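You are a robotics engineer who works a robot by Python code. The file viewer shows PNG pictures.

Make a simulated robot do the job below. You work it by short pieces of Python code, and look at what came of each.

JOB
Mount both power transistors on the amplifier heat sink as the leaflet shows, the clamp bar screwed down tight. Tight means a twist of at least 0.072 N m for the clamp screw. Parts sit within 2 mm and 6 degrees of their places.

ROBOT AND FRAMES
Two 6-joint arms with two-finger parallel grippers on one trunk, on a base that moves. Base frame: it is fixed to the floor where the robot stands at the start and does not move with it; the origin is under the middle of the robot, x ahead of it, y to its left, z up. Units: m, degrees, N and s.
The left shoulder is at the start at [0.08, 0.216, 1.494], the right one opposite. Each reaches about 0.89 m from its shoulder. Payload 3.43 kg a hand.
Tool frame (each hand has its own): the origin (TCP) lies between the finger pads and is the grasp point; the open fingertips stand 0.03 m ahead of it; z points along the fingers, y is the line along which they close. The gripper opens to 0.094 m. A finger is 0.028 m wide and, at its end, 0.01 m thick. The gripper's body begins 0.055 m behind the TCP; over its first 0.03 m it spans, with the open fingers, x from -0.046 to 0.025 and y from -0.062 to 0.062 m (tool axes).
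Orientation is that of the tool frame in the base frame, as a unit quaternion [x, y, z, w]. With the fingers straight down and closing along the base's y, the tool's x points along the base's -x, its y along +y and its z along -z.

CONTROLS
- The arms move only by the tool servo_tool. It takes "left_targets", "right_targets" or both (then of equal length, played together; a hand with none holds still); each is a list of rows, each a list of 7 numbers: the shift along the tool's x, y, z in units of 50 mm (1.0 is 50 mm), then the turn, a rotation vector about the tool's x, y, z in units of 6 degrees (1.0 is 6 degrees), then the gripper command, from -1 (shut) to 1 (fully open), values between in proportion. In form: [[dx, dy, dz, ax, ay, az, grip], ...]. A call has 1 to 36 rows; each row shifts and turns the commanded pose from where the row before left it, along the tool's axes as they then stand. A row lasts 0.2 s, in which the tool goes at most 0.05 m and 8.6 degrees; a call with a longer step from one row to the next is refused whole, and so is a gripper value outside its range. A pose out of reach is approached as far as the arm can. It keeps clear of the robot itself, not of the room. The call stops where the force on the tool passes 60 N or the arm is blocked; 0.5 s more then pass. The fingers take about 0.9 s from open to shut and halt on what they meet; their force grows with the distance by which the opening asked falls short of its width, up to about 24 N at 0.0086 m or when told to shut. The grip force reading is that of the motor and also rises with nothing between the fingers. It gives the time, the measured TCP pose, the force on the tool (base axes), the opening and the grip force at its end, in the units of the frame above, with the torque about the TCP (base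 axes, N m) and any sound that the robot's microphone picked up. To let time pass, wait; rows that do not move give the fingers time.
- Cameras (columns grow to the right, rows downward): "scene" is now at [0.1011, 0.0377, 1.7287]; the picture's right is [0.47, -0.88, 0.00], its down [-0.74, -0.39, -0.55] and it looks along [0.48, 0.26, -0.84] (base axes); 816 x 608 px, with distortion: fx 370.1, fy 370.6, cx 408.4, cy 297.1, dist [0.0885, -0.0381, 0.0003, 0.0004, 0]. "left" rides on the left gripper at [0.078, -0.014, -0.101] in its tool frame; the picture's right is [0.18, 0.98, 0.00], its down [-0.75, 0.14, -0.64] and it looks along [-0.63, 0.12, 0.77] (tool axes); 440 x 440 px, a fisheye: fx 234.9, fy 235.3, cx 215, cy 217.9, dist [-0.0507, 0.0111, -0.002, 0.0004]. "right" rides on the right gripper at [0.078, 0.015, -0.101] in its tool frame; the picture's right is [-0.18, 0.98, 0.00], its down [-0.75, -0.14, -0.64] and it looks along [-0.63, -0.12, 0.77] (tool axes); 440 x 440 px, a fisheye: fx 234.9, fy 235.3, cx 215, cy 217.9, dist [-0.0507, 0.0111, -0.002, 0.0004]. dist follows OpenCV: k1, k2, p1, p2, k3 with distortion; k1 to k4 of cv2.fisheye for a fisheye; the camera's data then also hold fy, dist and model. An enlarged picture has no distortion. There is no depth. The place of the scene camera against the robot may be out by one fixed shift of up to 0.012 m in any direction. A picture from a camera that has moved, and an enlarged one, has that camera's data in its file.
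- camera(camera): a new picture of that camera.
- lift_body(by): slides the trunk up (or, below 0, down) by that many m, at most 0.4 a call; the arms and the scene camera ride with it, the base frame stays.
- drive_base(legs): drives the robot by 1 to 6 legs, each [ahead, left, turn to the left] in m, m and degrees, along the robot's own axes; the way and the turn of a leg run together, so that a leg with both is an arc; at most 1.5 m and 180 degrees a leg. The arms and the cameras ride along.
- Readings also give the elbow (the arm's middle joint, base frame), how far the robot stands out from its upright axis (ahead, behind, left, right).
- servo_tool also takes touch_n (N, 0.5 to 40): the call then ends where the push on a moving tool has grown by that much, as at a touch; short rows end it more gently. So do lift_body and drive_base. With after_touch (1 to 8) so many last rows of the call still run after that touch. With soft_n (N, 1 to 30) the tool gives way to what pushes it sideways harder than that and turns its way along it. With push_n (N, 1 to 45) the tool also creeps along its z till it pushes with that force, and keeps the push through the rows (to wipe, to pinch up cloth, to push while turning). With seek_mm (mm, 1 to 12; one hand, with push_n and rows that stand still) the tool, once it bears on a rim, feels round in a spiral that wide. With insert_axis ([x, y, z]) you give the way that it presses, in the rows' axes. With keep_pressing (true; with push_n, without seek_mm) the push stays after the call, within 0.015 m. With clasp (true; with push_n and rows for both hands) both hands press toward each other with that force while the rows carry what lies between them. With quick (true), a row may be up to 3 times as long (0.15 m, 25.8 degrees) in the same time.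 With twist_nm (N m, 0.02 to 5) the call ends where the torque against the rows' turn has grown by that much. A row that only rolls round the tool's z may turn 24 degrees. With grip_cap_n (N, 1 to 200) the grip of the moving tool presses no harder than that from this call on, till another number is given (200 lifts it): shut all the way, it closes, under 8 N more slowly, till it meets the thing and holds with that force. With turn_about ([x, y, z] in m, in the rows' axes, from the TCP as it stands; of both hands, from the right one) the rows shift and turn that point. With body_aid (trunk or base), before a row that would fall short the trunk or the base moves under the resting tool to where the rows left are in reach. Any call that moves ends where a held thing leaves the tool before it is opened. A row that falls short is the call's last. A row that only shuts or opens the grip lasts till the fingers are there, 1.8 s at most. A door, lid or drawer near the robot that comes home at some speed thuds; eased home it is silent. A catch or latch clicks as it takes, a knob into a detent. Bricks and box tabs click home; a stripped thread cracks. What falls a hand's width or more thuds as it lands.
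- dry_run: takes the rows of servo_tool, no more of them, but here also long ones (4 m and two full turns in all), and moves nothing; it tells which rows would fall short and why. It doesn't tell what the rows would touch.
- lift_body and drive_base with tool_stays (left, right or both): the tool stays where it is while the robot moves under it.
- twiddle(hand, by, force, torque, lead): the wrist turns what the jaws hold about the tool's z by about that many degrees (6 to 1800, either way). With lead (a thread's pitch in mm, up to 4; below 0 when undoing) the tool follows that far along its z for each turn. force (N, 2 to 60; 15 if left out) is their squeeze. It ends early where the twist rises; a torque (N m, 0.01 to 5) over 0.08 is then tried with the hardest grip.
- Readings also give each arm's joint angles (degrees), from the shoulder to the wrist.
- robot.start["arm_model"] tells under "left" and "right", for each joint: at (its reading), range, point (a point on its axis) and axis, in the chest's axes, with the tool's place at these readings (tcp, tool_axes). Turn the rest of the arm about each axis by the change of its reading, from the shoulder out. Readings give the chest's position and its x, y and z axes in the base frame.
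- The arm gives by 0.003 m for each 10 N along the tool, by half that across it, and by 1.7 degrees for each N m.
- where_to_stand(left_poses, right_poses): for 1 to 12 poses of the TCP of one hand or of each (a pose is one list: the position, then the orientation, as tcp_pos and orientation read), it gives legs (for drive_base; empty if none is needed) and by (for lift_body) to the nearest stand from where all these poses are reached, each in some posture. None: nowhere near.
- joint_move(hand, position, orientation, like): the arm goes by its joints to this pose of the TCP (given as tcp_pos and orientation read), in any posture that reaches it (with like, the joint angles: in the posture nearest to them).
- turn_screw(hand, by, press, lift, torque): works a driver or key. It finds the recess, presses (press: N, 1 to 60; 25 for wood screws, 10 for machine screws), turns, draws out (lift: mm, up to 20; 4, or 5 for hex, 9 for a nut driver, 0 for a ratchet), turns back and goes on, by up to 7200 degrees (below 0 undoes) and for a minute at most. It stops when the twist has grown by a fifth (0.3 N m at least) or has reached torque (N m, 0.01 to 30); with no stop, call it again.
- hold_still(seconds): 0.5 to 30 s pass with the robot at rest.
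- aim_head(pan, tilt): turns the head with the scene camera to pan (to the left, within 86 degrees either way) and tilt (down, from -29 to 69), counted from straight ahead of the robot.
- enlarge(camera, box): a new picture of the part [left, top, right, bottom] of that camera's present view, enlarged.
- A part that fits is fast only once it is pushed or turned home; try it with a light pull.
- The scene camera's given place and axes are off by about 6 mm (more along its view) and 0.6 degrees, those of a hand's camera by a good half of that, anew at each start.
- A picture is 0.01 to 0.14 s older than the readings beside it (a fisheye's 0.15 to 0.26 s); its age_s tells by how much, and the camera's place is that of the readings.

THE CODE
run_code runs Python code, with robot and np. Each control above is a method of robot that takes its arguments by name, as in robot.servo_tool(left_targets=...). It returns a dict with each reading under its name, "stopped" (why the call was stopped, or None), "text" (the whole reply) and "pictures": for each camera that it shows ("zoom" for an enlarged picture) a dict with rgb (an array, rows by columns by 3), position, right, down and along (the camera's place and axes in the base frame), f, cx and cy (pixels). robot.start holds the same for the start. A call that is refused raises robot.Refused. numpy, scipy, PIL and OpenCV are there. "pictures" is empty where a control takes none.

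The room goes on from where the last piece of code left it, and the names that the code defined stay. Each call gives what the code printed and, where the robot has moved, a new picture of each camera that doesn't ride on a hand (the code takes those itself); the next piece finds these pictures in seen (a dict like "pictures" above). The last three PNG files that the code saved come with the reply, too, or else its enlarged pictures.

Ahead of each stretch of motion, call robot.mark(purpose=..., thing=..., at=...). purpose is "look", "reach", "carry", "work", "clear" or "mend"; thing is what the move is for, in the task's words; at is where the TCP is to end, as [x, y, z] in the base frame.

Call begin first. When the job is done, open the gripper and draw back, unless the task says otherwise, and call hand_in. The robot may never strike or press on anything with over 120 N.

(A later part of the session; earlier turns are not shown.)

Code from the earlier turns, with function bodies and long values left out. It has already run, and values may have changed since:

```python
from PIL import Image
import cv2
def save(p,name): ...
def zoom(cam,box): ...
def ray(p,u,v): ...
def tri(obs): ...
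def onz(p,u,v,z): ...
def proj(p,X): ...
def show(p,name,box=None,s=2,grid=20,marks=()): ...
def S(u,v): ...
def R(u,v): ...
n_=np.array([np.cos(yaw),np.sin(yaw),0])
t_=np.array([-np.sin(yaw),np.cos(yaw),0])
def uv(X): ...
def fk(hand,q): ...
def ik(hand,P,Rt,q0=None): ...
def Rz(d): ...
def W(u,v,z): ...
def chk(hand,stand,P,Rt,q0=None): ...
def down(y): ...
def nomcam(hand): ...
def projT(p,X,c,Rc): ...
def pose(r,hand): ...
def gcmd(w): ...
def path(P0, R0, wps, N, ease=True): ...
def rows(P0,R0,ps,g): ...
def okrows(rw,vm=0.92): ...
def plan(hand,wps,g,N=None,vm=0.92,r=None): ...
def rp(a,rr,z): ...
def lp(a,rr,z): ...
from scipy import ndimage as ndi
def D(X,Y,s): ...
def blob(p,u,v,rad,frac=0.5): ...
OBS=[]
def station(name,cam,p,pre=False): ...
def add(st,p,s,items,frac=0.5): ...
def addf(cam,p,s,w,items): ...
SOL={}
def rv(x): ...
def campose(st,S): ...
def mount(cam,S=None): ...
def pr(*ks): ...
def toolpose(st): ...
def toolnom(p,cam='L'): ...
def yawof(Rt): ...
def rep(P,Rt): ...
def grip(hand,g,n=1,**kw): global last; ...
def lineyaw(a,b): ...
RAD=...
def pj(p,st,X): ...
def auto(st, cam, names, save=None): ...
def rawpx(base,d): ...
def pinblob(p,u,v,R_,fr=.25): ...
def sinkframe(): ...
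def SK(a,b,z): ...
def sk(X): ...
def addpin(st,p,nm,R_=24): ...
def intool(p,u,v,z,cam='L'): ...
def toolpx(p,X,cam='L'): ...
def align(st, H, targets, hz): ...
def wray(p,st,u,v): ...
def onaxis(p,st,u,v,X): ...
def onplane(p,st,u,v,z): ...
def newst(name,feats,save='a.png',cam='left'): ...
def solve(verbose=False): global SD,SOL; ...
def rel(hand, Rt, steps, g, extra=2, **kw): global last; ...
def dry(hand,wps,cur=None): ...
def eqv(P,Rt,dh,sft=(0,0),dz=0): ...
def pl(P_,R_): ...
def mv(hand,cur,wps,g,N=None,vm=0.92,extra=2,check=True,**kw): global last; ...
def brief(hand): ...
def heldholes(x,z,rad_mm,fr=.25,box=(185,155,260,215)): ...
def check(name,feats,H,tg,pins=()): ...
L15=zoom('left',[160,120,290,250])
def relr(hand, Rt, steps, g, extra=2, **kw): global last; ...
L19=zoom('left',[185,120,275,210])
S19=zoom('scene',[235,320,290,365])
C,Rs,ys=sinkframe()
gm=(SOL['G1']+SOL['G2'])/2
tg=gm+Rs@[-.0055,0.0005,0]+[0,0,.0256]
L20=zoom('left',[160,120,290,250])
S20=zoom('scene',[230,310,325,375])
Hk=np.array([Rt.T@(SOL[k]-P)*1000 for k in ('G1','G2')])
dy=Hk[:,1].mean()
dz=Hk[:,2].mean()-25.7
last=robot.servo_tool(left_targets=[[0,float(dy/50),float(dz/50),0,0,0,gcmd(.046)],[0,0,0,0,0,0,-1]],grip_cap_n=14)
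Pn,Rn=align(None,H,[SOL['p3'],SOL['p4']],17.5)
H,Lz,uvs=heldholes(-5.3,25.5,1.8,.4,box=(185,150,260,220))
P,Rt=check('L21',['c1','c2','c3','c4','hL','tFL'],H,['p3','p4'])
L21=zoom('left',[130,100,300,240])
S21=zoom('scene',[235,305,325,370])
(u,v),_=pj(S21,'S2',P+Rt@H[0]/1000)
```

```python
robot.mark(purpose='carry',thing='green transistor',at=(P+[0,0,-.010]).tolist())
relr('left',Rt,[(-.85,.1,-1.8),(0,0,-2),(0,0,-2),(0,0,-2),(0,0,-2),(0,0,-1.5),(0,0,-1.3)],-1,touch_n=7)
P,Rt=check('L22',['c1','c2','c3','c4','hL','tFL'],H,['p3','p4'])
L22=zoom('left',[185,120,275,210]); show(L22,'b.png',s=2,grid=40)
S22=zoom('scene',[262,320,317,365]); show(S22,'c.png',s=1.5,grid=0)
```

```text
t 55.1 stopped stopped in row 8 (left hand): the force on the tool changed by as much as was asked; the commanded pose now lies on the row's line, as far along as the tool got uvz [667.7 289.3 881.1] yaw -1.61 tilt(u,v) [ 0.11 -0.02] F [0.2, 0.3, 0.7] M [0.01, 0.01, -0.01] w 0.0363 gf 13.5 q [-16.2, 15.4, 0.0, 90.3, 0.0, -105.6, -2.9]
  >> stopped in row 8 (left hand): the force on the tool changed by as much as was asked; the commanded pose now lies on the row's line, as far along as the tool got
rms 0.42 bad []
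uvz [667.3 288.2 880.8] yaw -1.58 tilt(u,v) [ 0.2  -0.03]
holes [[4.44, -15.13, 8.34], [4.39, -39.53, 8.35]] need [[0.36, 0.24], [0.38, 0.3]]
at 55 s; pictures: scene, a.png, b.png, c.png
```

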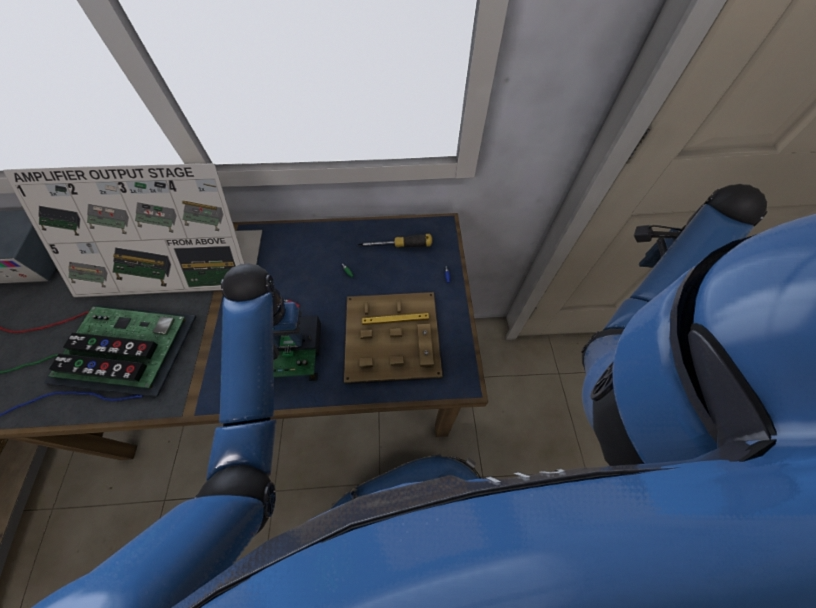

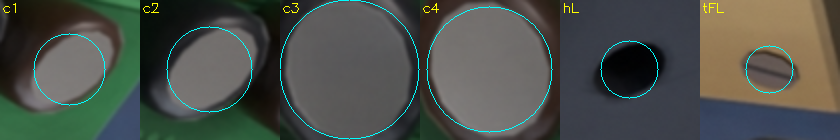

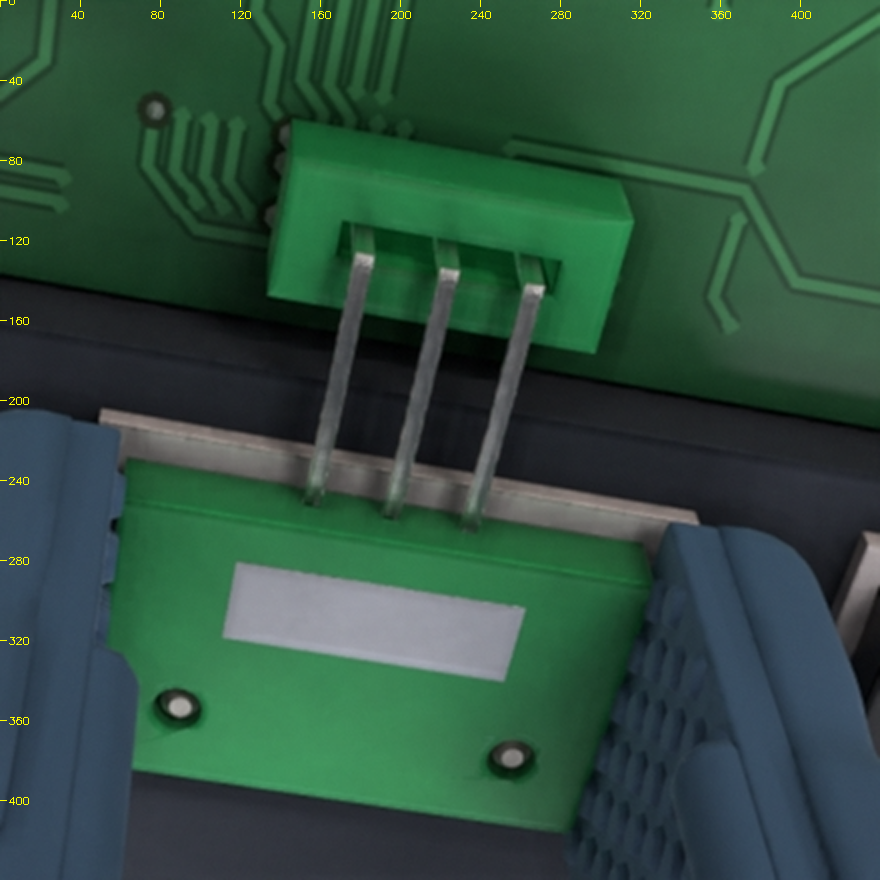

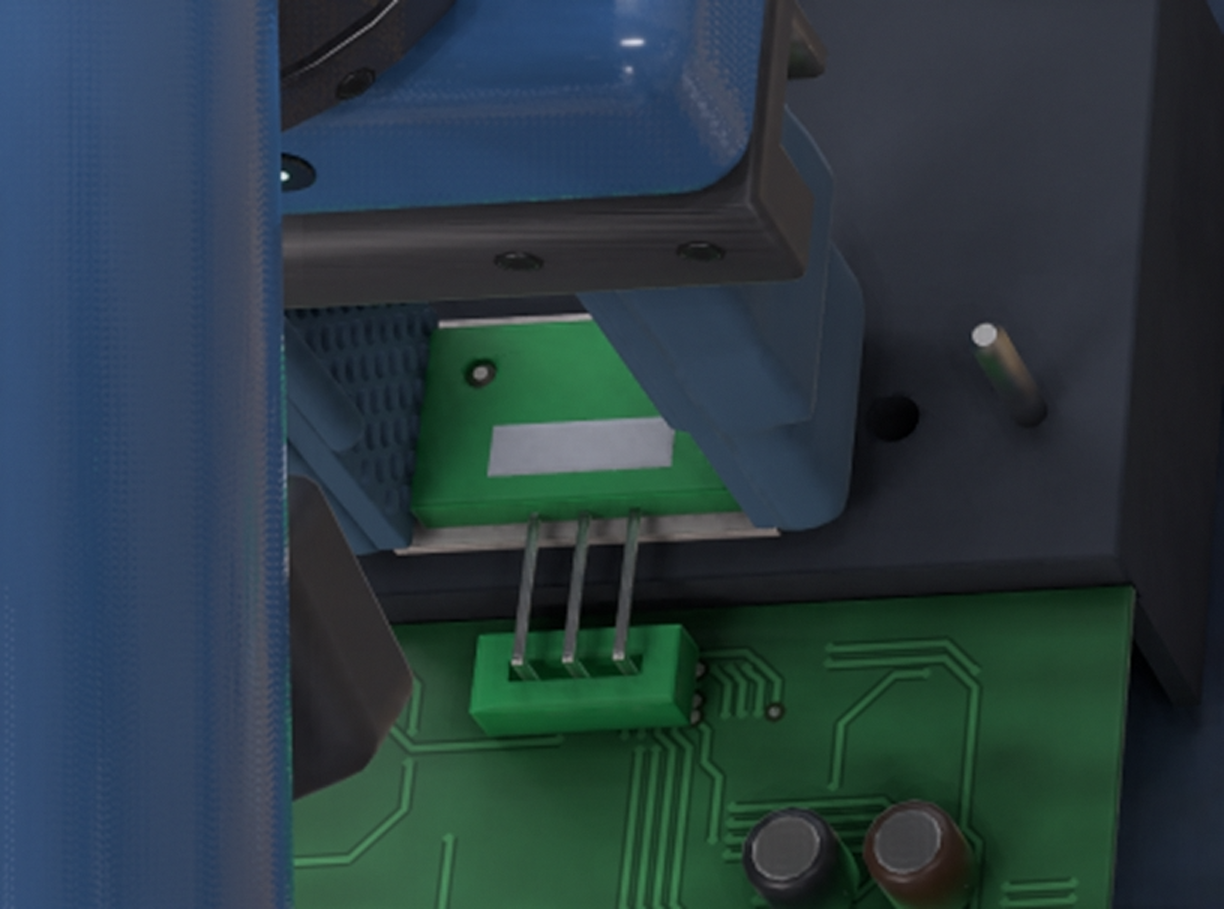

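```python
b=newst('S3',['c3','c4','tNR','tFR','tNL','tFL','bar1','bar2','bar3','bar4'],'a.png','scene'); solve()
S3t=zoom('scene',[345,290,445,380]); show(S3t,'b.png',s=1.5,grid=50)
pr('bar1','bar2','bar3','bar4','tFL')
zb=SOL['bar1'][2]
c1_=onplane(L20,'L20',*D(443,653,2),zb); c2_=onplane(L20,'L20',*D(422,739,2),zb); print(uv(c1_),uv(c2_),uv(onaxis(L20,'L20',*D(440,613,2),c1_)))
zt_=SOL['tFL'][2]-.0005
for p,st,pts in ((L20,'L20',[(294,757),(351,764)]),(L15,'L15',[(241,750),(299,757)])):
    print('rib base',[uv(onplane(p,st,*D(X,Y,2),zt_)).round(4) for X,Y in pts])
print(lineyaw('bar1','bar4'),np.linalg.norm(SOL['bar1']-SOL['bar4']),np.linalg.norm(SOL['postL']-SOL['postR']))
```

```text
rms 0.42 bad []
bar1 [720.  122.2 815.6] +- [0.6 0.4 1. ]
bar2 [719.9 107.2 815.6] +- [0.6 0.4 1. ]
bar3 [719.8 -10.7 815.6] +- [0.7 0.4 1. ]
bar4 [719.8 -25.7 815.6] +- [0.7 0.4 1. ]
tFL [787.4 158.7 808. ] +- [0.6 0.4 1. ]
[0.7129 0.1292 0.8156] [0.7271 0.1292 0.8156] [0.7129 0.1292 0.8078]
rib base [array([0.7401, 0.1143, 0.8075]), array([0.7403, 0.1221, 0.8075])]
rib base [array([0.7374, 0.0342, 0.8075]), array([0.7376, 0.0421, 0.8075])]
-0.06356221124224334 0.1478827674413605 0.1482786363637222
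at 55 s; pictures: a.png, b.png
```

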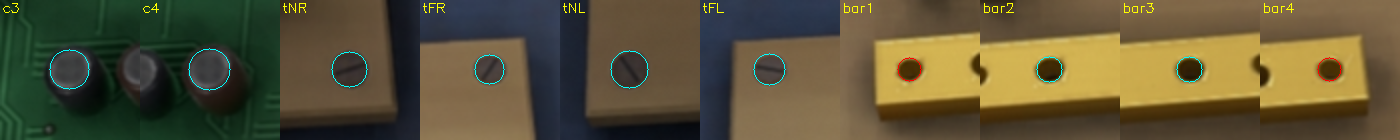

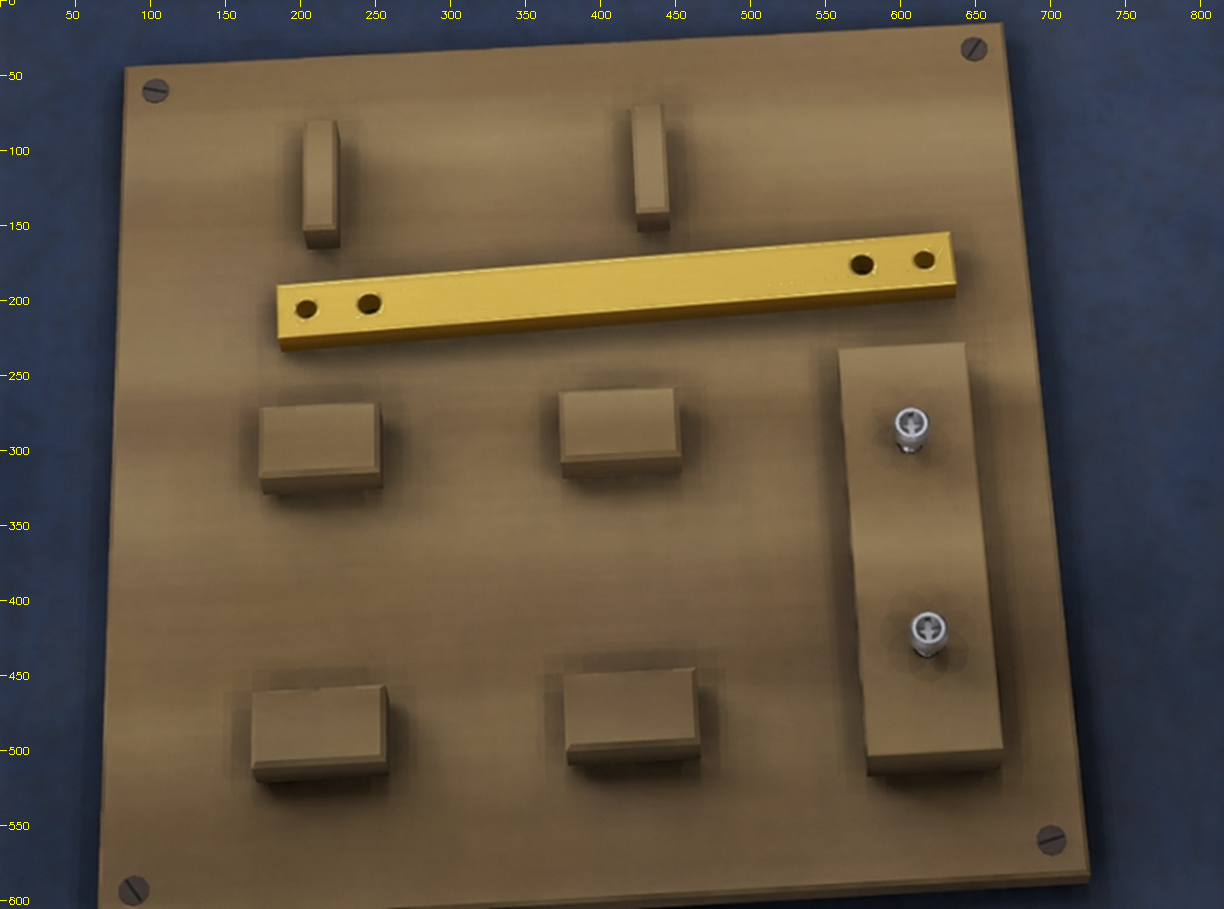

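```python
print('rest back edge',uv(onplane(S3t,'S3',*D(560,393,1.5),.820)),uv(onplane(S3t,'S3',*D(674,388,1.5),.820)),'rib',uv(onplane(S3t,'S3',*D(637,231,1.5),.808)),uv(onplane(S3t,'S3',*D(669,230,1.5),.808)))
P,Rt=toolpose('L22')
robot.mark(purpose='clear',thing='green transistor',at=(P+[0,0,.03]).tolist())
grip('left',gcmd(.041))
bm=(SOL['bar1']+SOL['bar4'])/2; yb=lineyaw('bar1','bar4')
tgb=bm+W(0,.0128,.0242); Rb=down(yb-90)
tg=tgb+[0,0,.016]
robot.mark(purpose='reach',thing='clamp bar',at=tg.tolist())
wp=[(P+[0,0,.016],Rt),(P+W(.002,-.008,.034),down(-6)),(W(.69,.19,.915),down(-42)),(W(.715,.09,.89),down(-80)),(tg,Rb)]
Nn=17
mv('left',(P,Rt),wp,[gcmd(.041)]*5+[gcmd(.023)]*(Nn-5),N=Nn)
RAD['bar1']=RAD['bar4']=2.2; RAD['bar2']=RAD['bar3']=2.5
b=newst('L23',['bar1','bar2','tNL','tFL','tFR']); show(b,'b.png',s=2,grid=40)
```

```text
rest back edge [0.6905 0.063  0.82  ] [0.6894 0.0364 0.82  ] rib [0.7376 0.0421 0.808 ] [0.7372 0.0343 0.808 ]
t 55.8 stopped None uvz [668.  289.2 880.7] yaw -1.61 tilt(u,v) [0. 0.] F [0.3, -0.5, 0.1] M [-0.01, 0.02, -0.01] w 0.0409 gf 0.0 q [-16.2, 15.4, 0.0, 90.3, 0.0, -105.5, -2.9]
t 59.7 stopped None uvz [720.   61.2 855. ] yaw -90.29 tilt(u,v) [ 0.16 -0.02] F [-1.4, -0.4, 0.0] M [-0.01, -0.01, 0.0] w 0.0234 gf 0.1 q [-41.0, 32.9, 0.0, 58.2, -0.1, -91.0, -66.8]
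at 60 s; pictures: scene, a.png, b.png
```

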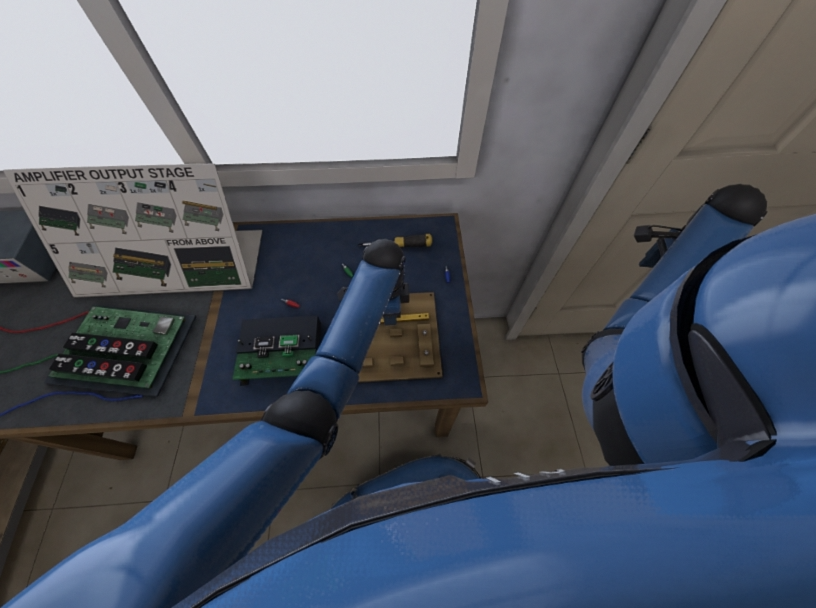

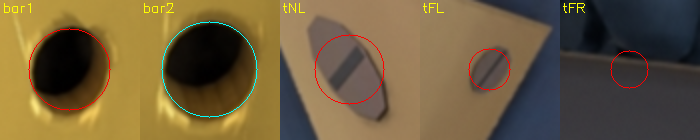

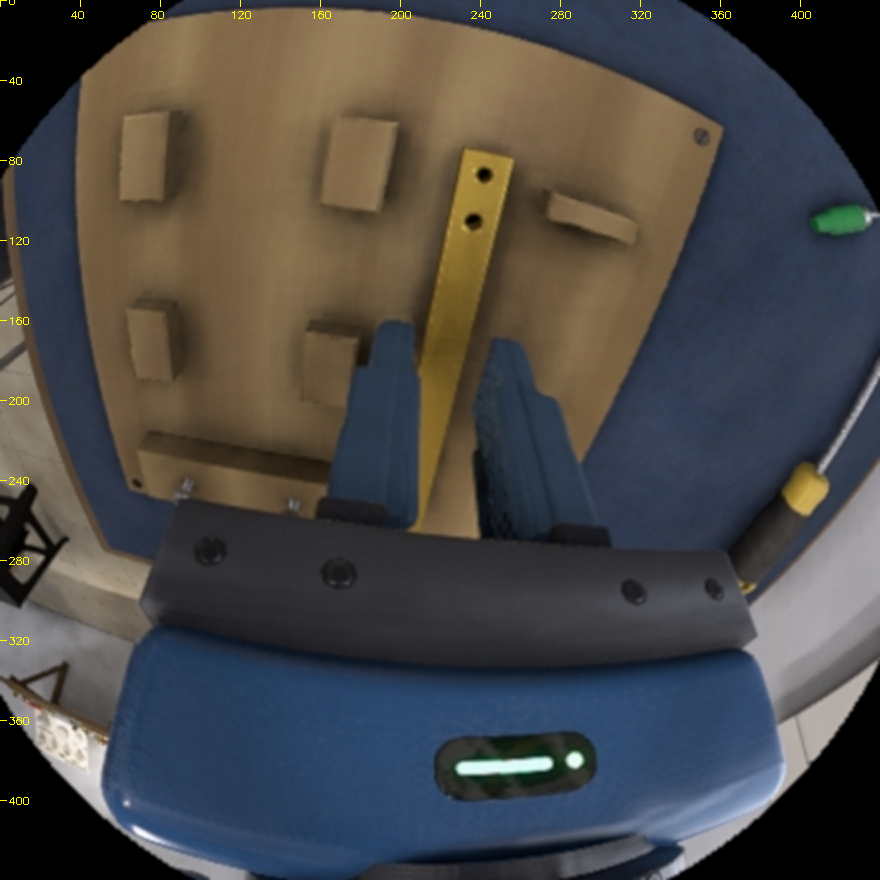

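```python
from scipy.optimize import minimize
def warp(p,pos,Rm,X,half,res=0.05,ax=None):
    g=np.arange(-half,half+1e-9,res)/1000; A,B=np.meshgrid(g,g); e1,e2=ax if ax is not None else (-t_,-n_)
    Pw=np.array(X)+A[...,None]*e1+B[...,None]*e2; d=(Pw-pos)@Rm
    mx=(p['cx']+p['f']*d[...,0]/d[...,2]).astype(np.float32); my=(p['cy']+p['f']*d[...,1]/d[...,2]).astype(np.float32)
    return cv2.remap(p['rgb'],mx,my,cv2.INTER_CUBIC,borderMode=cv2.BORDER_REPLICATE),(e1,e2)
def circ(p,pos,Rm,X,rad,sign,search=2.0,ax=None):
    res=.05; half=rad*1.4+search+1
    im,(e1,e2)=warp(p,pos,Rm,X,half,res,ax); g=cv2.GaussianBlur(np.sqrt(im.astype(np.float32).mean(2)),(0,0),1.5); c0=(g.shape[0]-1)/2
    th=np.linspace(0,2*np.pi,72,endpoint=False); cs,sn=np.cos(th),np.sin(th); dl=.22/res
    def sc(x):
        a=ndi.map_coordinates(g,[c0+x[1]+(x[2]+dl)*sn,c0+x[0]+(x[2]+dl)*cs],order=1); b=ndi.map_coordinates(g,[c0+x[1]+(x[2]-dl)*sn,c0+x[0]+(x[2]-dl)*cs],order=1)
        d=sign*(b-a); return -np.mean(np.sign(d)*np.sqrt(np.abs(d)))
    best=min(((sc((dx,dy,r_)),(dx,dy,r_)) for dx in np.arange(-search,search+.01,.2)/res for dy in np.arange(-search,search+.01,.2)/res for r_ in np.array([.9,1,1.1])*rad/res))
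    x0=np.array(best[1]); s=minimize(sc,x0,method='Nelder-Mead',options=dict(initial_simplex=x0+np.r_[np.zeros((1,3)),2*np.eye(3)],xatol=.05))
    x=s.x; Xc=np.array(X)+(x[0]*e1+x[1]*e2)*res/1000
    t=im.copy(); cv2.circle(t,(int((c0+x[0])*16),int((c0+x[1])*16)),int(x[2]*16),(0,255,255),1,cv2.LINE_AA,4); t=cv2.resize(t,(160,160),interpolation=cv2.INTER_AREA)
    return Xc,x[2]*res,-s.fun,t
def zoomat(cam,base,pos,Rm,X,h=None):
    c=rawpx(base,Rm.T@(np.array(X)-pos)); Hh,Ww=base['rgb'].shape[:2]; h=h or (36 if cam!='scene' else 45)
    if not(8<c[0]<Ww-8 and 8<c[1]<Hh-8): return None
    return zoom(cam,[int(max(0,c[0]-h)),int(max(0,c[1]-h)),int(min(Ww,c[0]+h)),int(min(Hh,c[1]+h))])
def auto(st,cam,names,save=None,search=2.0):
    base=robot.camera(camera=cam)['pictures'][cam]; tiles=[]; pos,Rm=campose(st,SOL)
    for nm in names:
        p=zoomat(cam,base,pos,Rm,SOL[nm])
        if p is None: print('out',nm); continue
        Xc,rr,q,t=circ(p,pos,Rm,SOL[nm],RAD[nm],1 if nm[0] in 'cp' else -1,search)
        ok=q>.45 and .8<rr/RAD[nm]<1.25; d=Rm.T@(Xc-pos)
        if ok: OBS.append((st,nm,d[0]/d[2],d[1]/d[2],max(.6/p['f'],.00006/d[2])))
        cv2.putText(t,f'{nm} {rr:.2f} {q:.1f}',(2,12),0,.42,(255,255,0) if ok else (255,0,0),1); tiles.append(t)
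    if save and tiles: Image.fromarray(np.hstack(tiles)).save(save)
OBS[:]=[o for o in OBS if o[0]!='L23']
auto('L23','left',['bar1','bar2','tNL','tFL'],'a.png')
L23f=zoom('left',[185,150,270,225]); show(L23f,'b.png',s=2,grid=40)
solve(True); P,Rt=toolpose('L23'); print(rep(P,Rt),[(Rt.T@(SOL[k]-P)*1000).round(2) for k in ('bar1','bar2','bar4')])
```

```text
rms 0.41 bad []
camL [-5.4 -1.5  3.1] [0.03 0.16 0.38] +- [0.2 0.4 0.8] [0.08 0.06 0.05]
camR [ 2.4  1.7 -2. ] [-0.21  0.08 -0.01] +- [0.8 0.9 1.1] [0.13 0.1  0.1 ]
camS [  8.6 -12.  -10. ] [-0.4  -0.3   0.51] +- [1.8 1.8 1.7] [0.14 0.14 0.12]
stS0 [-0.6 -1.5  0.7] [ 0.02  0.03 -0.02] +- [1.4 1.5 1.2] [0.12 0.12 0.12]
stL0 [-0.1  0.1  0.2] [-0.03 -0.05  0.01] +- [0.6 0.6 0.4] [0.06 0.06 0.06]
stR0 [0.2 0.1 0.2] [ 0.01 -0.   -0.02] +- [0.6 0.6 0.6] [0.07 0.07 0.06]
stR1 [-0.1 -0.  -0.1] [-0.   -0.01  0.02] +- [0.6 0.6 0.6] [0.07 0.07 0.06]
stL1 [ 0.4 -0.  -1.2] [ 0.03  0.22 -0.05] +- [0.3 0.3 0.2] [0.06 0.08 0.03]
stS1 [0.1 0.4 0.3] [-0.05  0.04 -0.02] +- [1.3 1.4 1.2] [0.12 0.12 0.11]
stL2 [ 0.9 -0.3  0.7] [-0.02  0.1  -0.06] +- [0.5 0.4 0.3] [0.09 0.18 0.06]
stL4 [ 0.7 -0.3 -0.4] [0.03 0.03 0.01] +- [0.3 0.3 0.2] [0.09 0.07 0.03]
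stL5 [ 1.3 -0.7 -0. ] [-0.01  0.27 -0.05] +- [0.3 0.4 0.2] [0.11 0.08 0.03]
stL6 [-0.4 -0.8 -1. ] [-0.   -0.03 -0.06] +- [0.2 0.3 0.2] [0.06 0.05 0.03]
stL8 [-0.4 -0.6  0.1] [-0.   -0.02  0.01] +- [0.3 0.3 0.2] [0.05 0.06 0.04]
stL9 [-0.2 -1.6 -0.9] [ 0.02 -0.01  0.01] +- [0.4 0.4 0.3] [0.08 0.09 0.05]
stS2 [ 0.4  0.4 -0.5] [ 0.02 -0.03 -0.  ] +- [1.5 1.5 1.2] [0.13 0.13 0.11]
stL10 [ 0.2  0.5 -0.6] [ 0.02  0.   -0.04] +- [0.3 0.3 0.3] [0.06 0.07 0.06]
stL11 [ 0.1 -1.9  0.5] [-0.01  0.03  0.04] +- [0.2 0.3 0.2] [0.05 0.05 0.03]
stL12 [-0.7 -0.6  0.2] [-0.01  0.1  -0.04] +- [0.2 0.2 0.2] [0.05 0.05 0.03]
stL13 [ 0.7  1.1 -0.2] [0.   0.   0.08] +- [0.2 0.3 0.2] [0.05 0.05 0.03]
stL14 [-0.  -0.3  0.2] [-0.03 -0.01  0.03] +- [0.2 0.2 0.2] [0.05 0.05 0.03]
stL15 [-0.1  0.3  0.5] [ 0.01 -0.02  0.  ] +- [0.3 0.3 0.3] [0.06 0.06 0.05]
stL16 [-1.1  0.8  0.1] [ 0.02  0.05 -0.01] +- [0.4 0.4 0.3] [0.07 0.07 0.06]
stL17 [-0.1  1.  -0.1] [ 0.03 -0.04 -0.02] +- [0.2 0.3 0.2] [0.06 0.05 0.03]
stL18 [-0.3  0.5 -0. ] [ 0.05  0.01 -0.08] +- [0.2 0.3 0.2] [0.06 0.05 0.03]
stL19 [-0.1  0.   0.4] [-0.01 -0.04  0.01] +- [0.2 0.3 0.2] [0.06 0.05 0.03]
stL20 [ 0.3  0.  -0. ] [ 0.   -0.01  0.01] +- [0.3 0.3 0.4] [0.07 0.07 0.06]
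stL21 [ 0.6 -0.5 -0.5] [-0.05  0.02 -0.02] +- [0.2 0.3 0.2] [0.06 0.05 0.03]
stL22 [0.5 0.3 0.1] [-0.   -0.01  0.04] +- [0.2 0.2 0.2] [0.05 0.05 0.03]
stS3 [ 0.9 -0.1 -0. ] [0.05 0.01 0.01] +- [1.4 1.6 1.2] [0.13 0.12 0.11]
stL23 [0.4 0.2 0. ] [0.   0.   0.03] +- [0.4 0.5 0.3] [0.07 0.06 0.05]
uvz [719.7  60.4 854. ] yaw -90.30 tilt(u,v) [-0.    0.08] [array([61.67, -0.54, 37.97]), array([46.67, -0.49, 37.96]), array([-86.1 ,   0.08,  37.78])]
at 60 s; pictures: a.png, b.png
```

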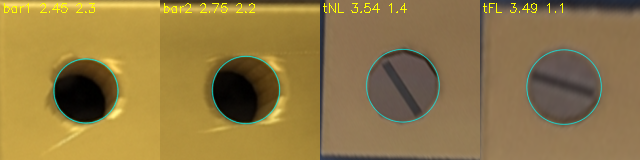

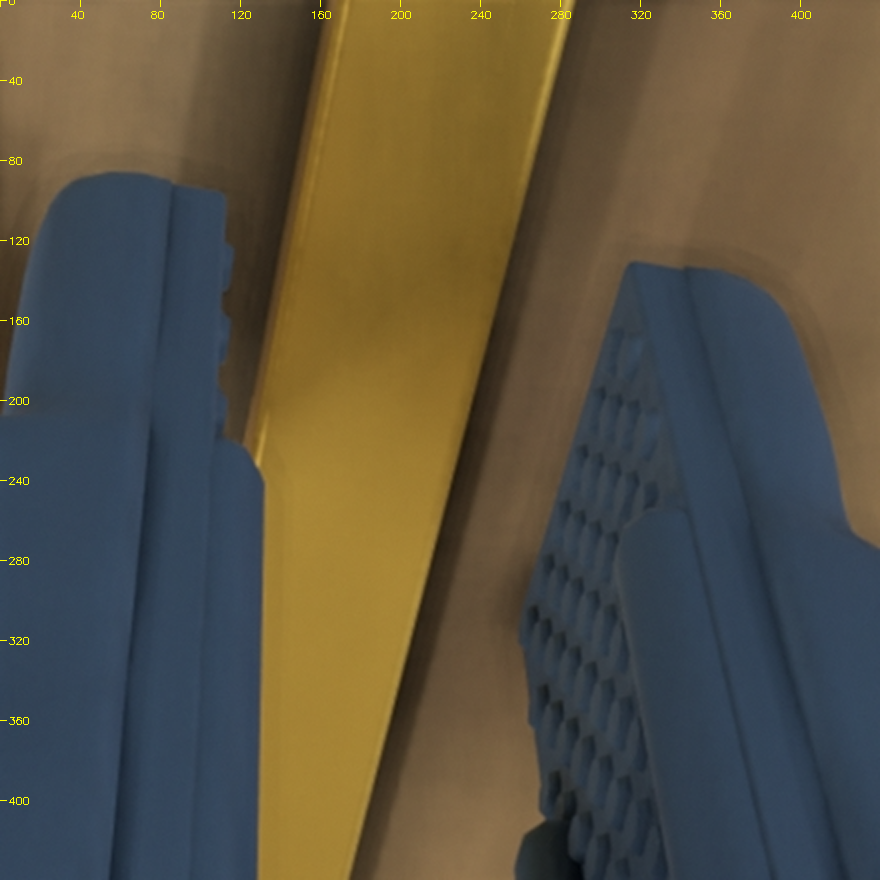

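```python
addf('L',L23f,2,.0234,[(1,-1,226,192),(1,1,629,261)])
RAD['bar1']=RAD['bar4']=2.45; RAD['bar2']=RAD['bar3']=2.75; RAD['tNL']=RAD['tNR']=RAD['tFL']=RAD['tFR']=3.5
Pg=P+Rt@np.array([0,-.0003,.0135])
robot.mark(purpose='reach',thing='clamp bar',at=Pg.tolist())
mv('left',(P,Rt),[(Pg,Rz(.24)@Rt)],gcmd(.023),N=3,touch_n=6)
b=newst('L24',['bar1','bar2','tNL','tFL']); solve(); P,Rt=toolpose('L24'); Hb=np.array([(Rt.T@(SOL[k]-P)*1000) for k in ('bar1','bar2','bar4')]); print(rep(P,Rt),Hb)
if last['stopped'] is None and 23<Hb[1,2]<25.6:
    grip('left',-1,grip_cap_n=200)
    b=robot.camera(camera='left')['pictures']['left']; show(b,'b.png',s=2,grid=40)
```

```text
t 61.0 stopped None uvz [720.8  62.  840.7] yaw -89.65 tilt(u,v) [0.09 0.07] F [-0.4, 0.2, -1.1] M [0.03, 0.01, -0.02] w 0.0234 gf 0.1 q [-40.9, 33.1, 0.0, 55.5, -0.1, -88.6, -66.3]
rms 0.41 bad []
uvz [719.7  62.  840.7] yaw -89.71 tilt(u,v) [0.04 0.12] [[ 60.0174   0.809   25.999 ]
 [ 45.0024   0.723   25.9802]
 [-87.8678  -0.099   25.7084]]
at 61 s; pictures: scene, a.png
```

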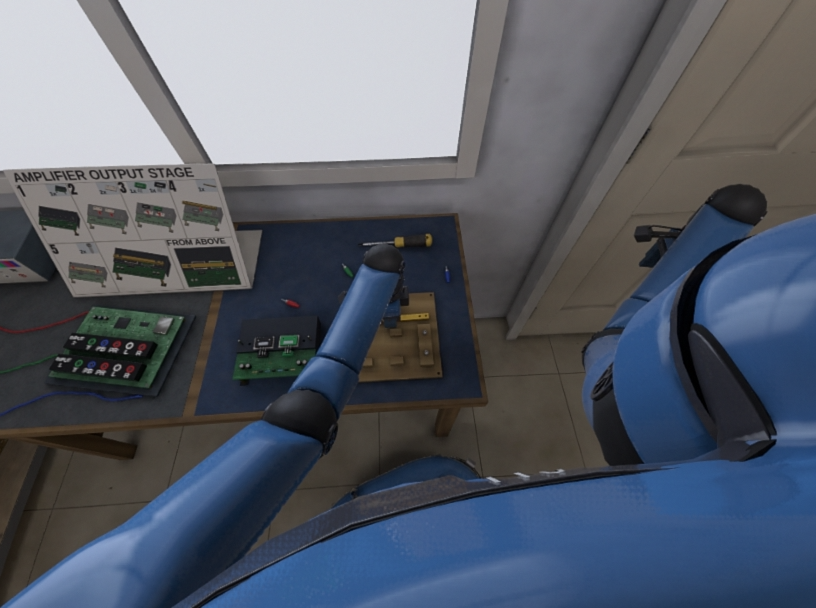

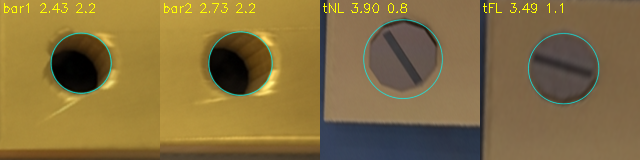

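```python
OBS[:]=[o for o in OBS if not(o[0]=='L24' and o[1]=='tNL')]; solve(); P,Rt=toolpose('L24'); Hb=np.array([(Rt.T@(SOL[k]-P)*1000) for k in ('bar1','bar2','bar4')]); print(rep(P,Rt),Hb)
dz=float(np.clip(Hb[1,2]-24.3,0,1.6)); dy=float(Hb[:,1].mean()); print(dz,dy)
last=robot.servo_tool(left_targets=[[0,dy/50,dz/50,0,0,0,gcmd(.023)],[0,0,0,0,0,0,-1]],grip_cap_n=200); brief('left')
def heldcirc(X,rad,cam='left',search=2.0,sign=-1):
    k='L' if cam=='left' else 'R'; c,Rc=mount(k); base=robot.camera(camera=cam)['pictures'][cam]
    p=zoomat(cam,base,c,Rc,np.array(X)/1000); Xc,rr,q,t=circ(p,c,Rc,np.array(X)/1000,rad,sign,search,ax=(np.array([0,1.,0]),np.array([-1.,0,0])))
    return Xc*1000,rr,t
z0=Hb[1,2]-dz
h1,r1_,t1=heldcirc([60.5,0,z0],2.45); h2,r2_,t2=heldcirc([45.5,0,z0],2.75); print(h1,h2,r1_,r2_,np.linalg.norm(h1-h2)); Image.fromarray(np.hstack([t1,t2])).save('a.png')
b=newst('L25',['tFL'],None)
```

```text
rms 0.41 bad []
uvz [719.8  62.  840.7] yaw -89.70 tilt(u,v) [0.05 0.12] [[ 60.0297   0.7952  25.9306]
 [ 45.0168   0.7085  25.9134]
 [-87.8573  -0.1373  25.6421]]
1.6 0.4554518716625424
t 61.9 stopped None uvz [719.7  62.6 839.1] yaw -89.65 tilt(u,v) [0.02 0.16] F [0.2, 0.0, 0.2] M [0.03, -0.01, 0.03] w 0.0136 gf 24.1 q [-40.9, 33.2, 0.0, 54.9, -0.1, -88.2, -66.3]
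[60.1107  0.0505 24.3134] [45.1178 -0.014  24.3134] 2.446058349209791 2.7420113784977898 14.993002925696427
at 62 s; pictures: scene, a.png
```

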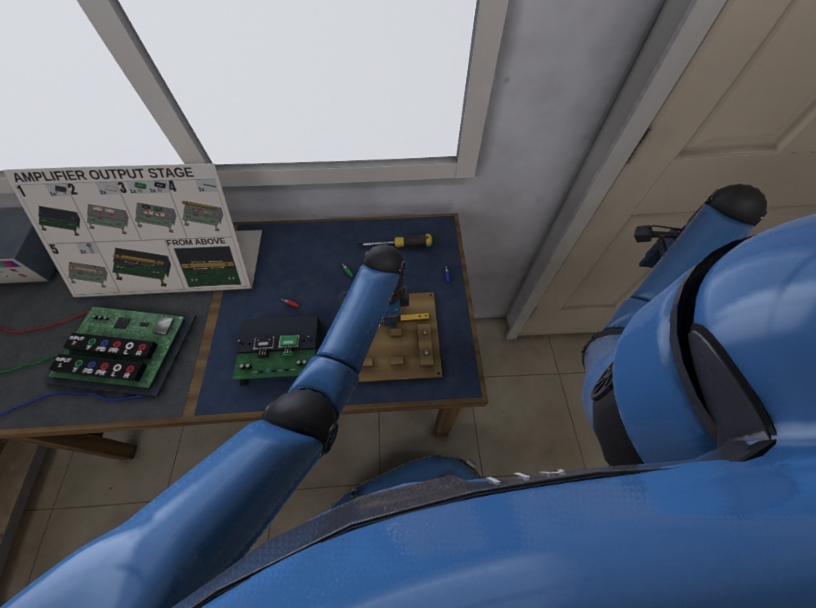

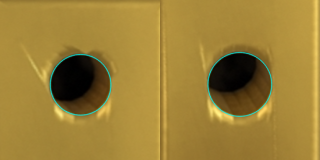

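```python
solve(); P,Rt=toolpose('L25'); C,Rs,ys=sinkframe(); print(rep(P,Rt))
HB=np.array([[60.1,0.03,24.3],[-87.8,0,24.2]])
Rn=down(lineyaw('postL','postR')-90); M=(SOL['postL']+SOL['postR'])/2; M[2]=C[2]+.033
Pn=M-Rn@HB.mean(0)/1000; print(rep(Pn,Rn))
robot.mark(purpose='carry',thing='clamp bar',at=Pn.tolist())
mv('left',(P,Rt),[(P+W(0,0,.028),Rt),(W(.708,.105,.903),Rn),(W(.69,.17,.914),Rn),(SK(3,-30,67),Rn),(Pn+W(0,-.006,.006),Rn),(Pn,Rn)],-1,N=15)
h1,r1_,t1=heldcirc([60.1,0,24.3],2.45); h2,r2_,t2=heldcirc([45.1,0,24.3],2.75); print(h1,h2,np.linalg.norm(h1-h2))
b=robot.camera(camera='left')['pictures']['left']; show(b,'b.png',s=2,grid=40)
S26=zoom('scene',[235,305,325,370]); show(S26,'c.png',s=1.5,grid=50)
RAD.update({'c1':3.5,'c2':3.5,'c3':3.5,'c4':3.5,'hL':2.3,'hR':2.3})
b=newst('L26',['c1','c2','c3','c4'],'a.png')
```

```text
rms 0.41 bad []
uvz [719.2  61.5 840. ] yaw -89.70 tilt(u,v) [0.02 0.1 ]
uvz [669.2 329.1 903.5] yaw -91.82 tilt(u,v) [0. 0.]
t 65.4 stopped None uvz [670.8 331.6 903.4] yaw -91.94 tilt(u,v) [0.09 0.07] F [0.3, 0.4, -2.0] M [0.02, 0.02, 0.01] w 0.0136 gf 24.0 q [-10.9, 17.1, 0.0, 91.9, 0.0, -109.1, -98.5]
[60.2561  0.0727 24.3   ] [45.208   0.0487 24.3   ] 15.048100359339948
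at 65 s; pictures: scene, b.png, c.png, a.png
```

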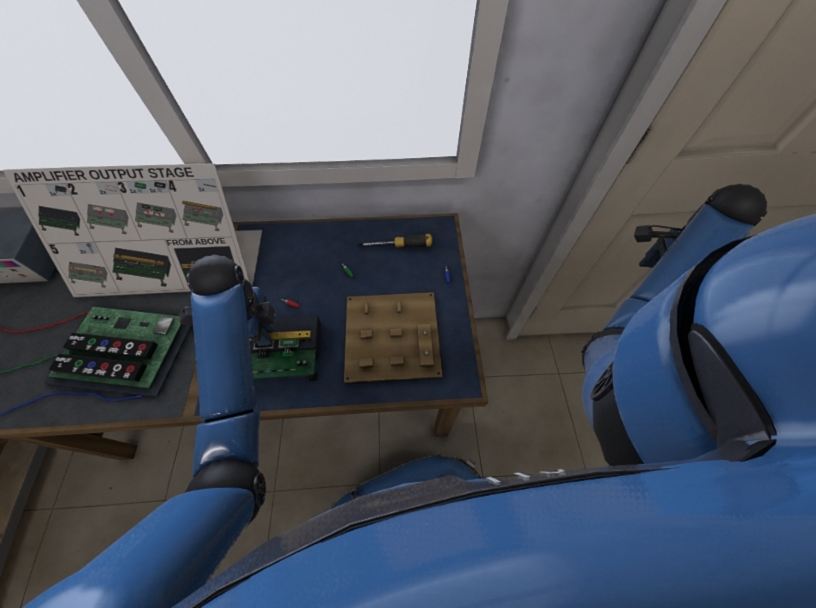

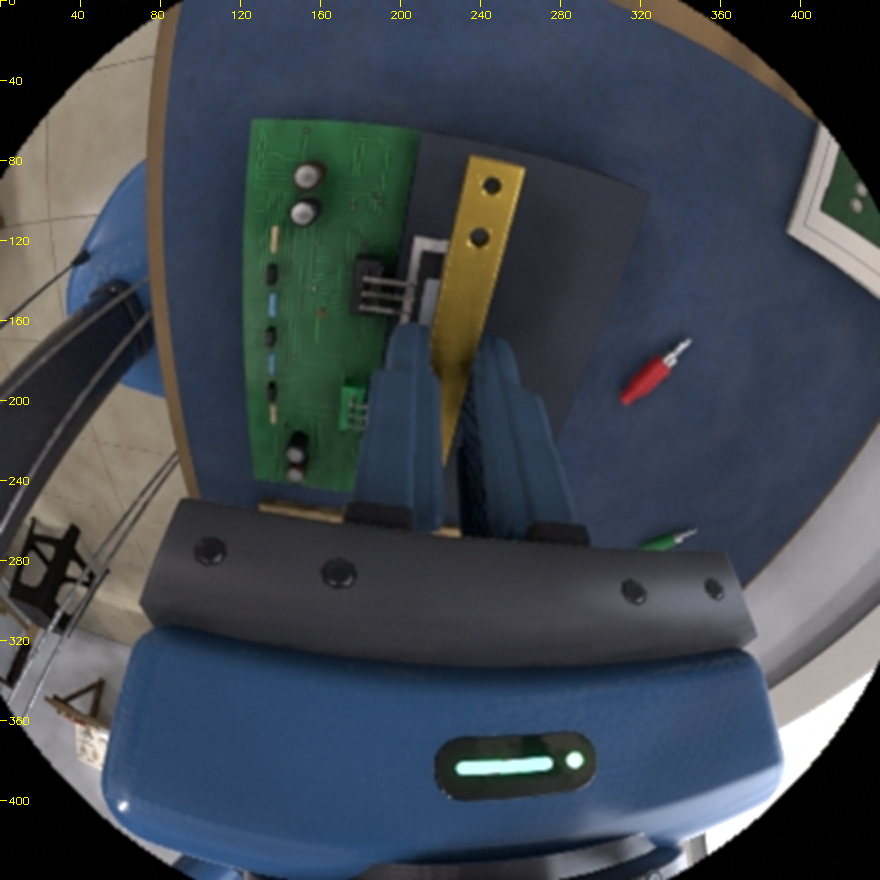

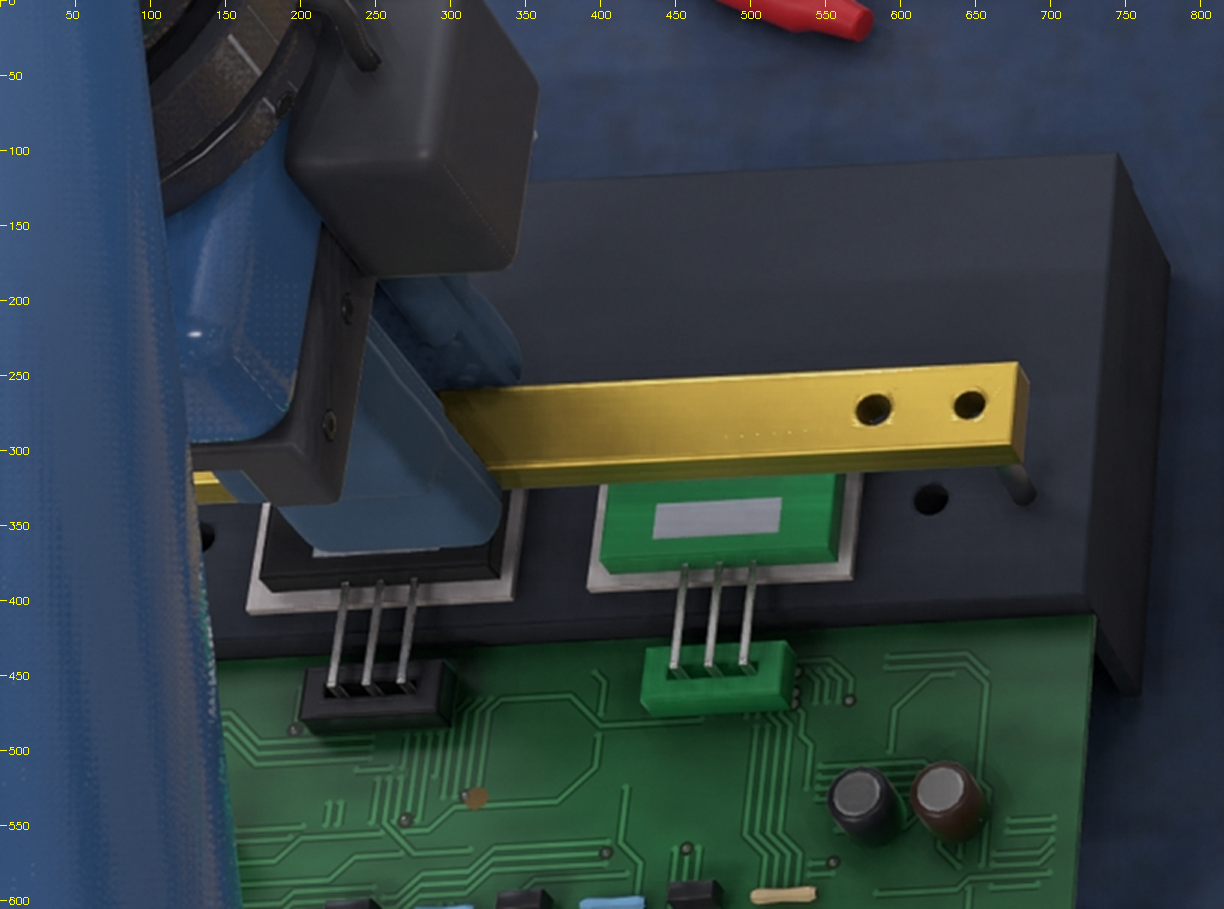

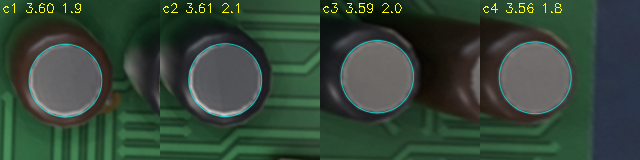

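```python
def tiles(st,cam,names,half=5,res=.04,name='a.png'):
    base=robot.camera(camera=cam)['pictures'][cam]; pos,Rm=campose(st,SOL); T=[]
    for nm in names:
        p=zoomat(cam,base,pos,Rm,SOL[nm]); im,_=warp(p,pos,Rm,SOL[nm],half,res); im=(255*(im/255.)**.7).astype(np.uint8).copy(); c=im.shape[0]//2
        cv2.drawMarker(im,(c,c),(255,0,0),cv2.MARKER_CROSS,9,1); cv2.putText(im,nm,(2,12),0,.45,(255,255,0),1)
        for k in range(-half,half+1): cv2.line(im,(c+int(k/res),im.shape[0]-6),(c+int(k/res),im.shape[0]),(255,255,0),1); cv2.line(im,(0,c+int(k/res)),(6,c+int(k/res)),(255,255,0),1)
        T.append(im)
    Image.fromarray(np.hstack(T)).save(name)
solve(); tiles('L26','left',['FL','NL','dot'])
P,Rt=toolpose('L26'); HB=np.array([[60.2,0.06,24.2],[-87.7,0,24.4]])
print(rep(P,Rt),[sk(P+Rt@h/1000).round(2) for h in HB],sk(SOL['postL']),sk(SOL['postR']))
b=newst('S26',['c3','c4','hR','tNL','tFL','tNR','tFR'],'b.png','scene'); solve(); P,Rt=toolpose('L26')
pos,Rm=campose('S26',SOL)
for x,rad in ((-87.7,2.45),(-72.7,2.75)):
    X=P+Rt@np.array([x,0,24.4])/1000; Xc,rr,q,t=circ(S26,pos,Rm,X,rad,-1); print(sk(X).round(2),sk(Xc).round(2),rr)
print('view dir',sinkframe()[1].T@(X-pos)/np.linalg.norm(X-pos))
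```

```text
rms 0.42 bad []
uvz [671.3 330.3 903.3] yaw -92.01 tilt(u,v) [-0.12 -0.04] [array([ 2.31, 75.09, 33.09]), array([  1.77, -72.81,  33.  ])] [ 0.0969 74.1741 20.9083] [  0.0873 -74.2389  20.881 ]
rms 0.41 bad []
[  1.77 -72.81  32.99] [  1.09 -73.3   32.99] 2.3691165827081444
[  1.82 -57.81  32.98] [  1.15 -58.3   32.98] 2.680094005230207
view dir [ 0.4071  0.2661 -0.8738]
at 65 s; pictures: a.png, b.png
```

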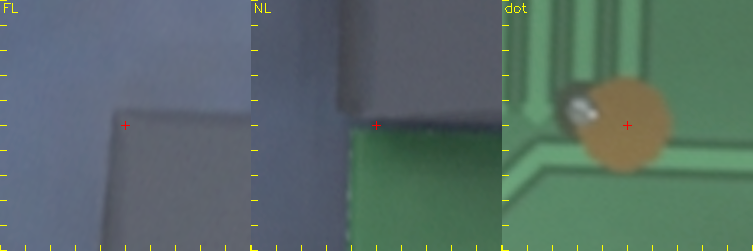

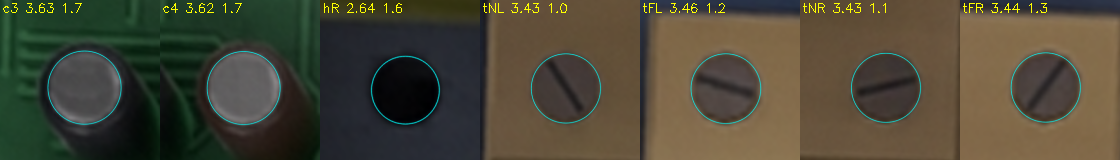

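```python
HB=np.array([[60.1,0.06,23.8],[-87.8,0,25.5]])
relr('left',Rt,[(-1.9,-1.1,-1.0,.15)],-1)
def barcheck(n):
    b=newst('L'+n,['c1','c2','c3','c4'],'a.png'); b=newst('S'+n,['c3','c4','hR','tNL','tFL','tNR','tFR'],None,'scene'); solve(); P,Rt=toolpose('L'+n)
    print(rep(P,Rt),[sk(P+Rt@h/1000).round(2) for h in HB],sk(SOL['postL']),sk(SOL['postR']))
    Sx=zoom('scene',[235,305,325,370]); pos,Rm=campose('S'+n,SOL); X=P+Rt@HB[1]/1000; Xc,rr,q,t=circ(Sx,pos,Rm,X,2.45,-1); print('head',sk(Xc).round(2),rr); show(Sx,'c.png',s=1.5,grid=0)
    Lx=zoom('left',[205,60,285,140]); show(Lx,'b.png',s=2,grid=0)
    return P,Rt
RAD['hR']=RAD['hL']=2.6
P,Rt=barcheck('27')
```

```text
t 66.2 stopped None uvz [670.  327.8 902.3] yaw -91.94 tilt(u,v) [0. 0.] F [-0.2, 1.5, -1.1] M [0.04, 0.0, 0.0] w 0.0136 gf 24.3 q [-11.2, 16.8, 0.0, 92.3, 0.0, -109.1, -98.3]
rms 0.41 bad []
uvz [668.8 328.  903.1] yaw -92.00 tilt(u,v) [-0.08 -0.14] [array([ 0.08, 72.67, 32.92]), array([ -0.51, -75.24,  31.58])] [ 0.085  74.1375 20.8977] [  0.0752 -74.2024  20.8705]
head [ -0.29 -75.07  31.58] 2.373293642286879
at 66 s; pictures: scene, a.png, c.png, b.png
```

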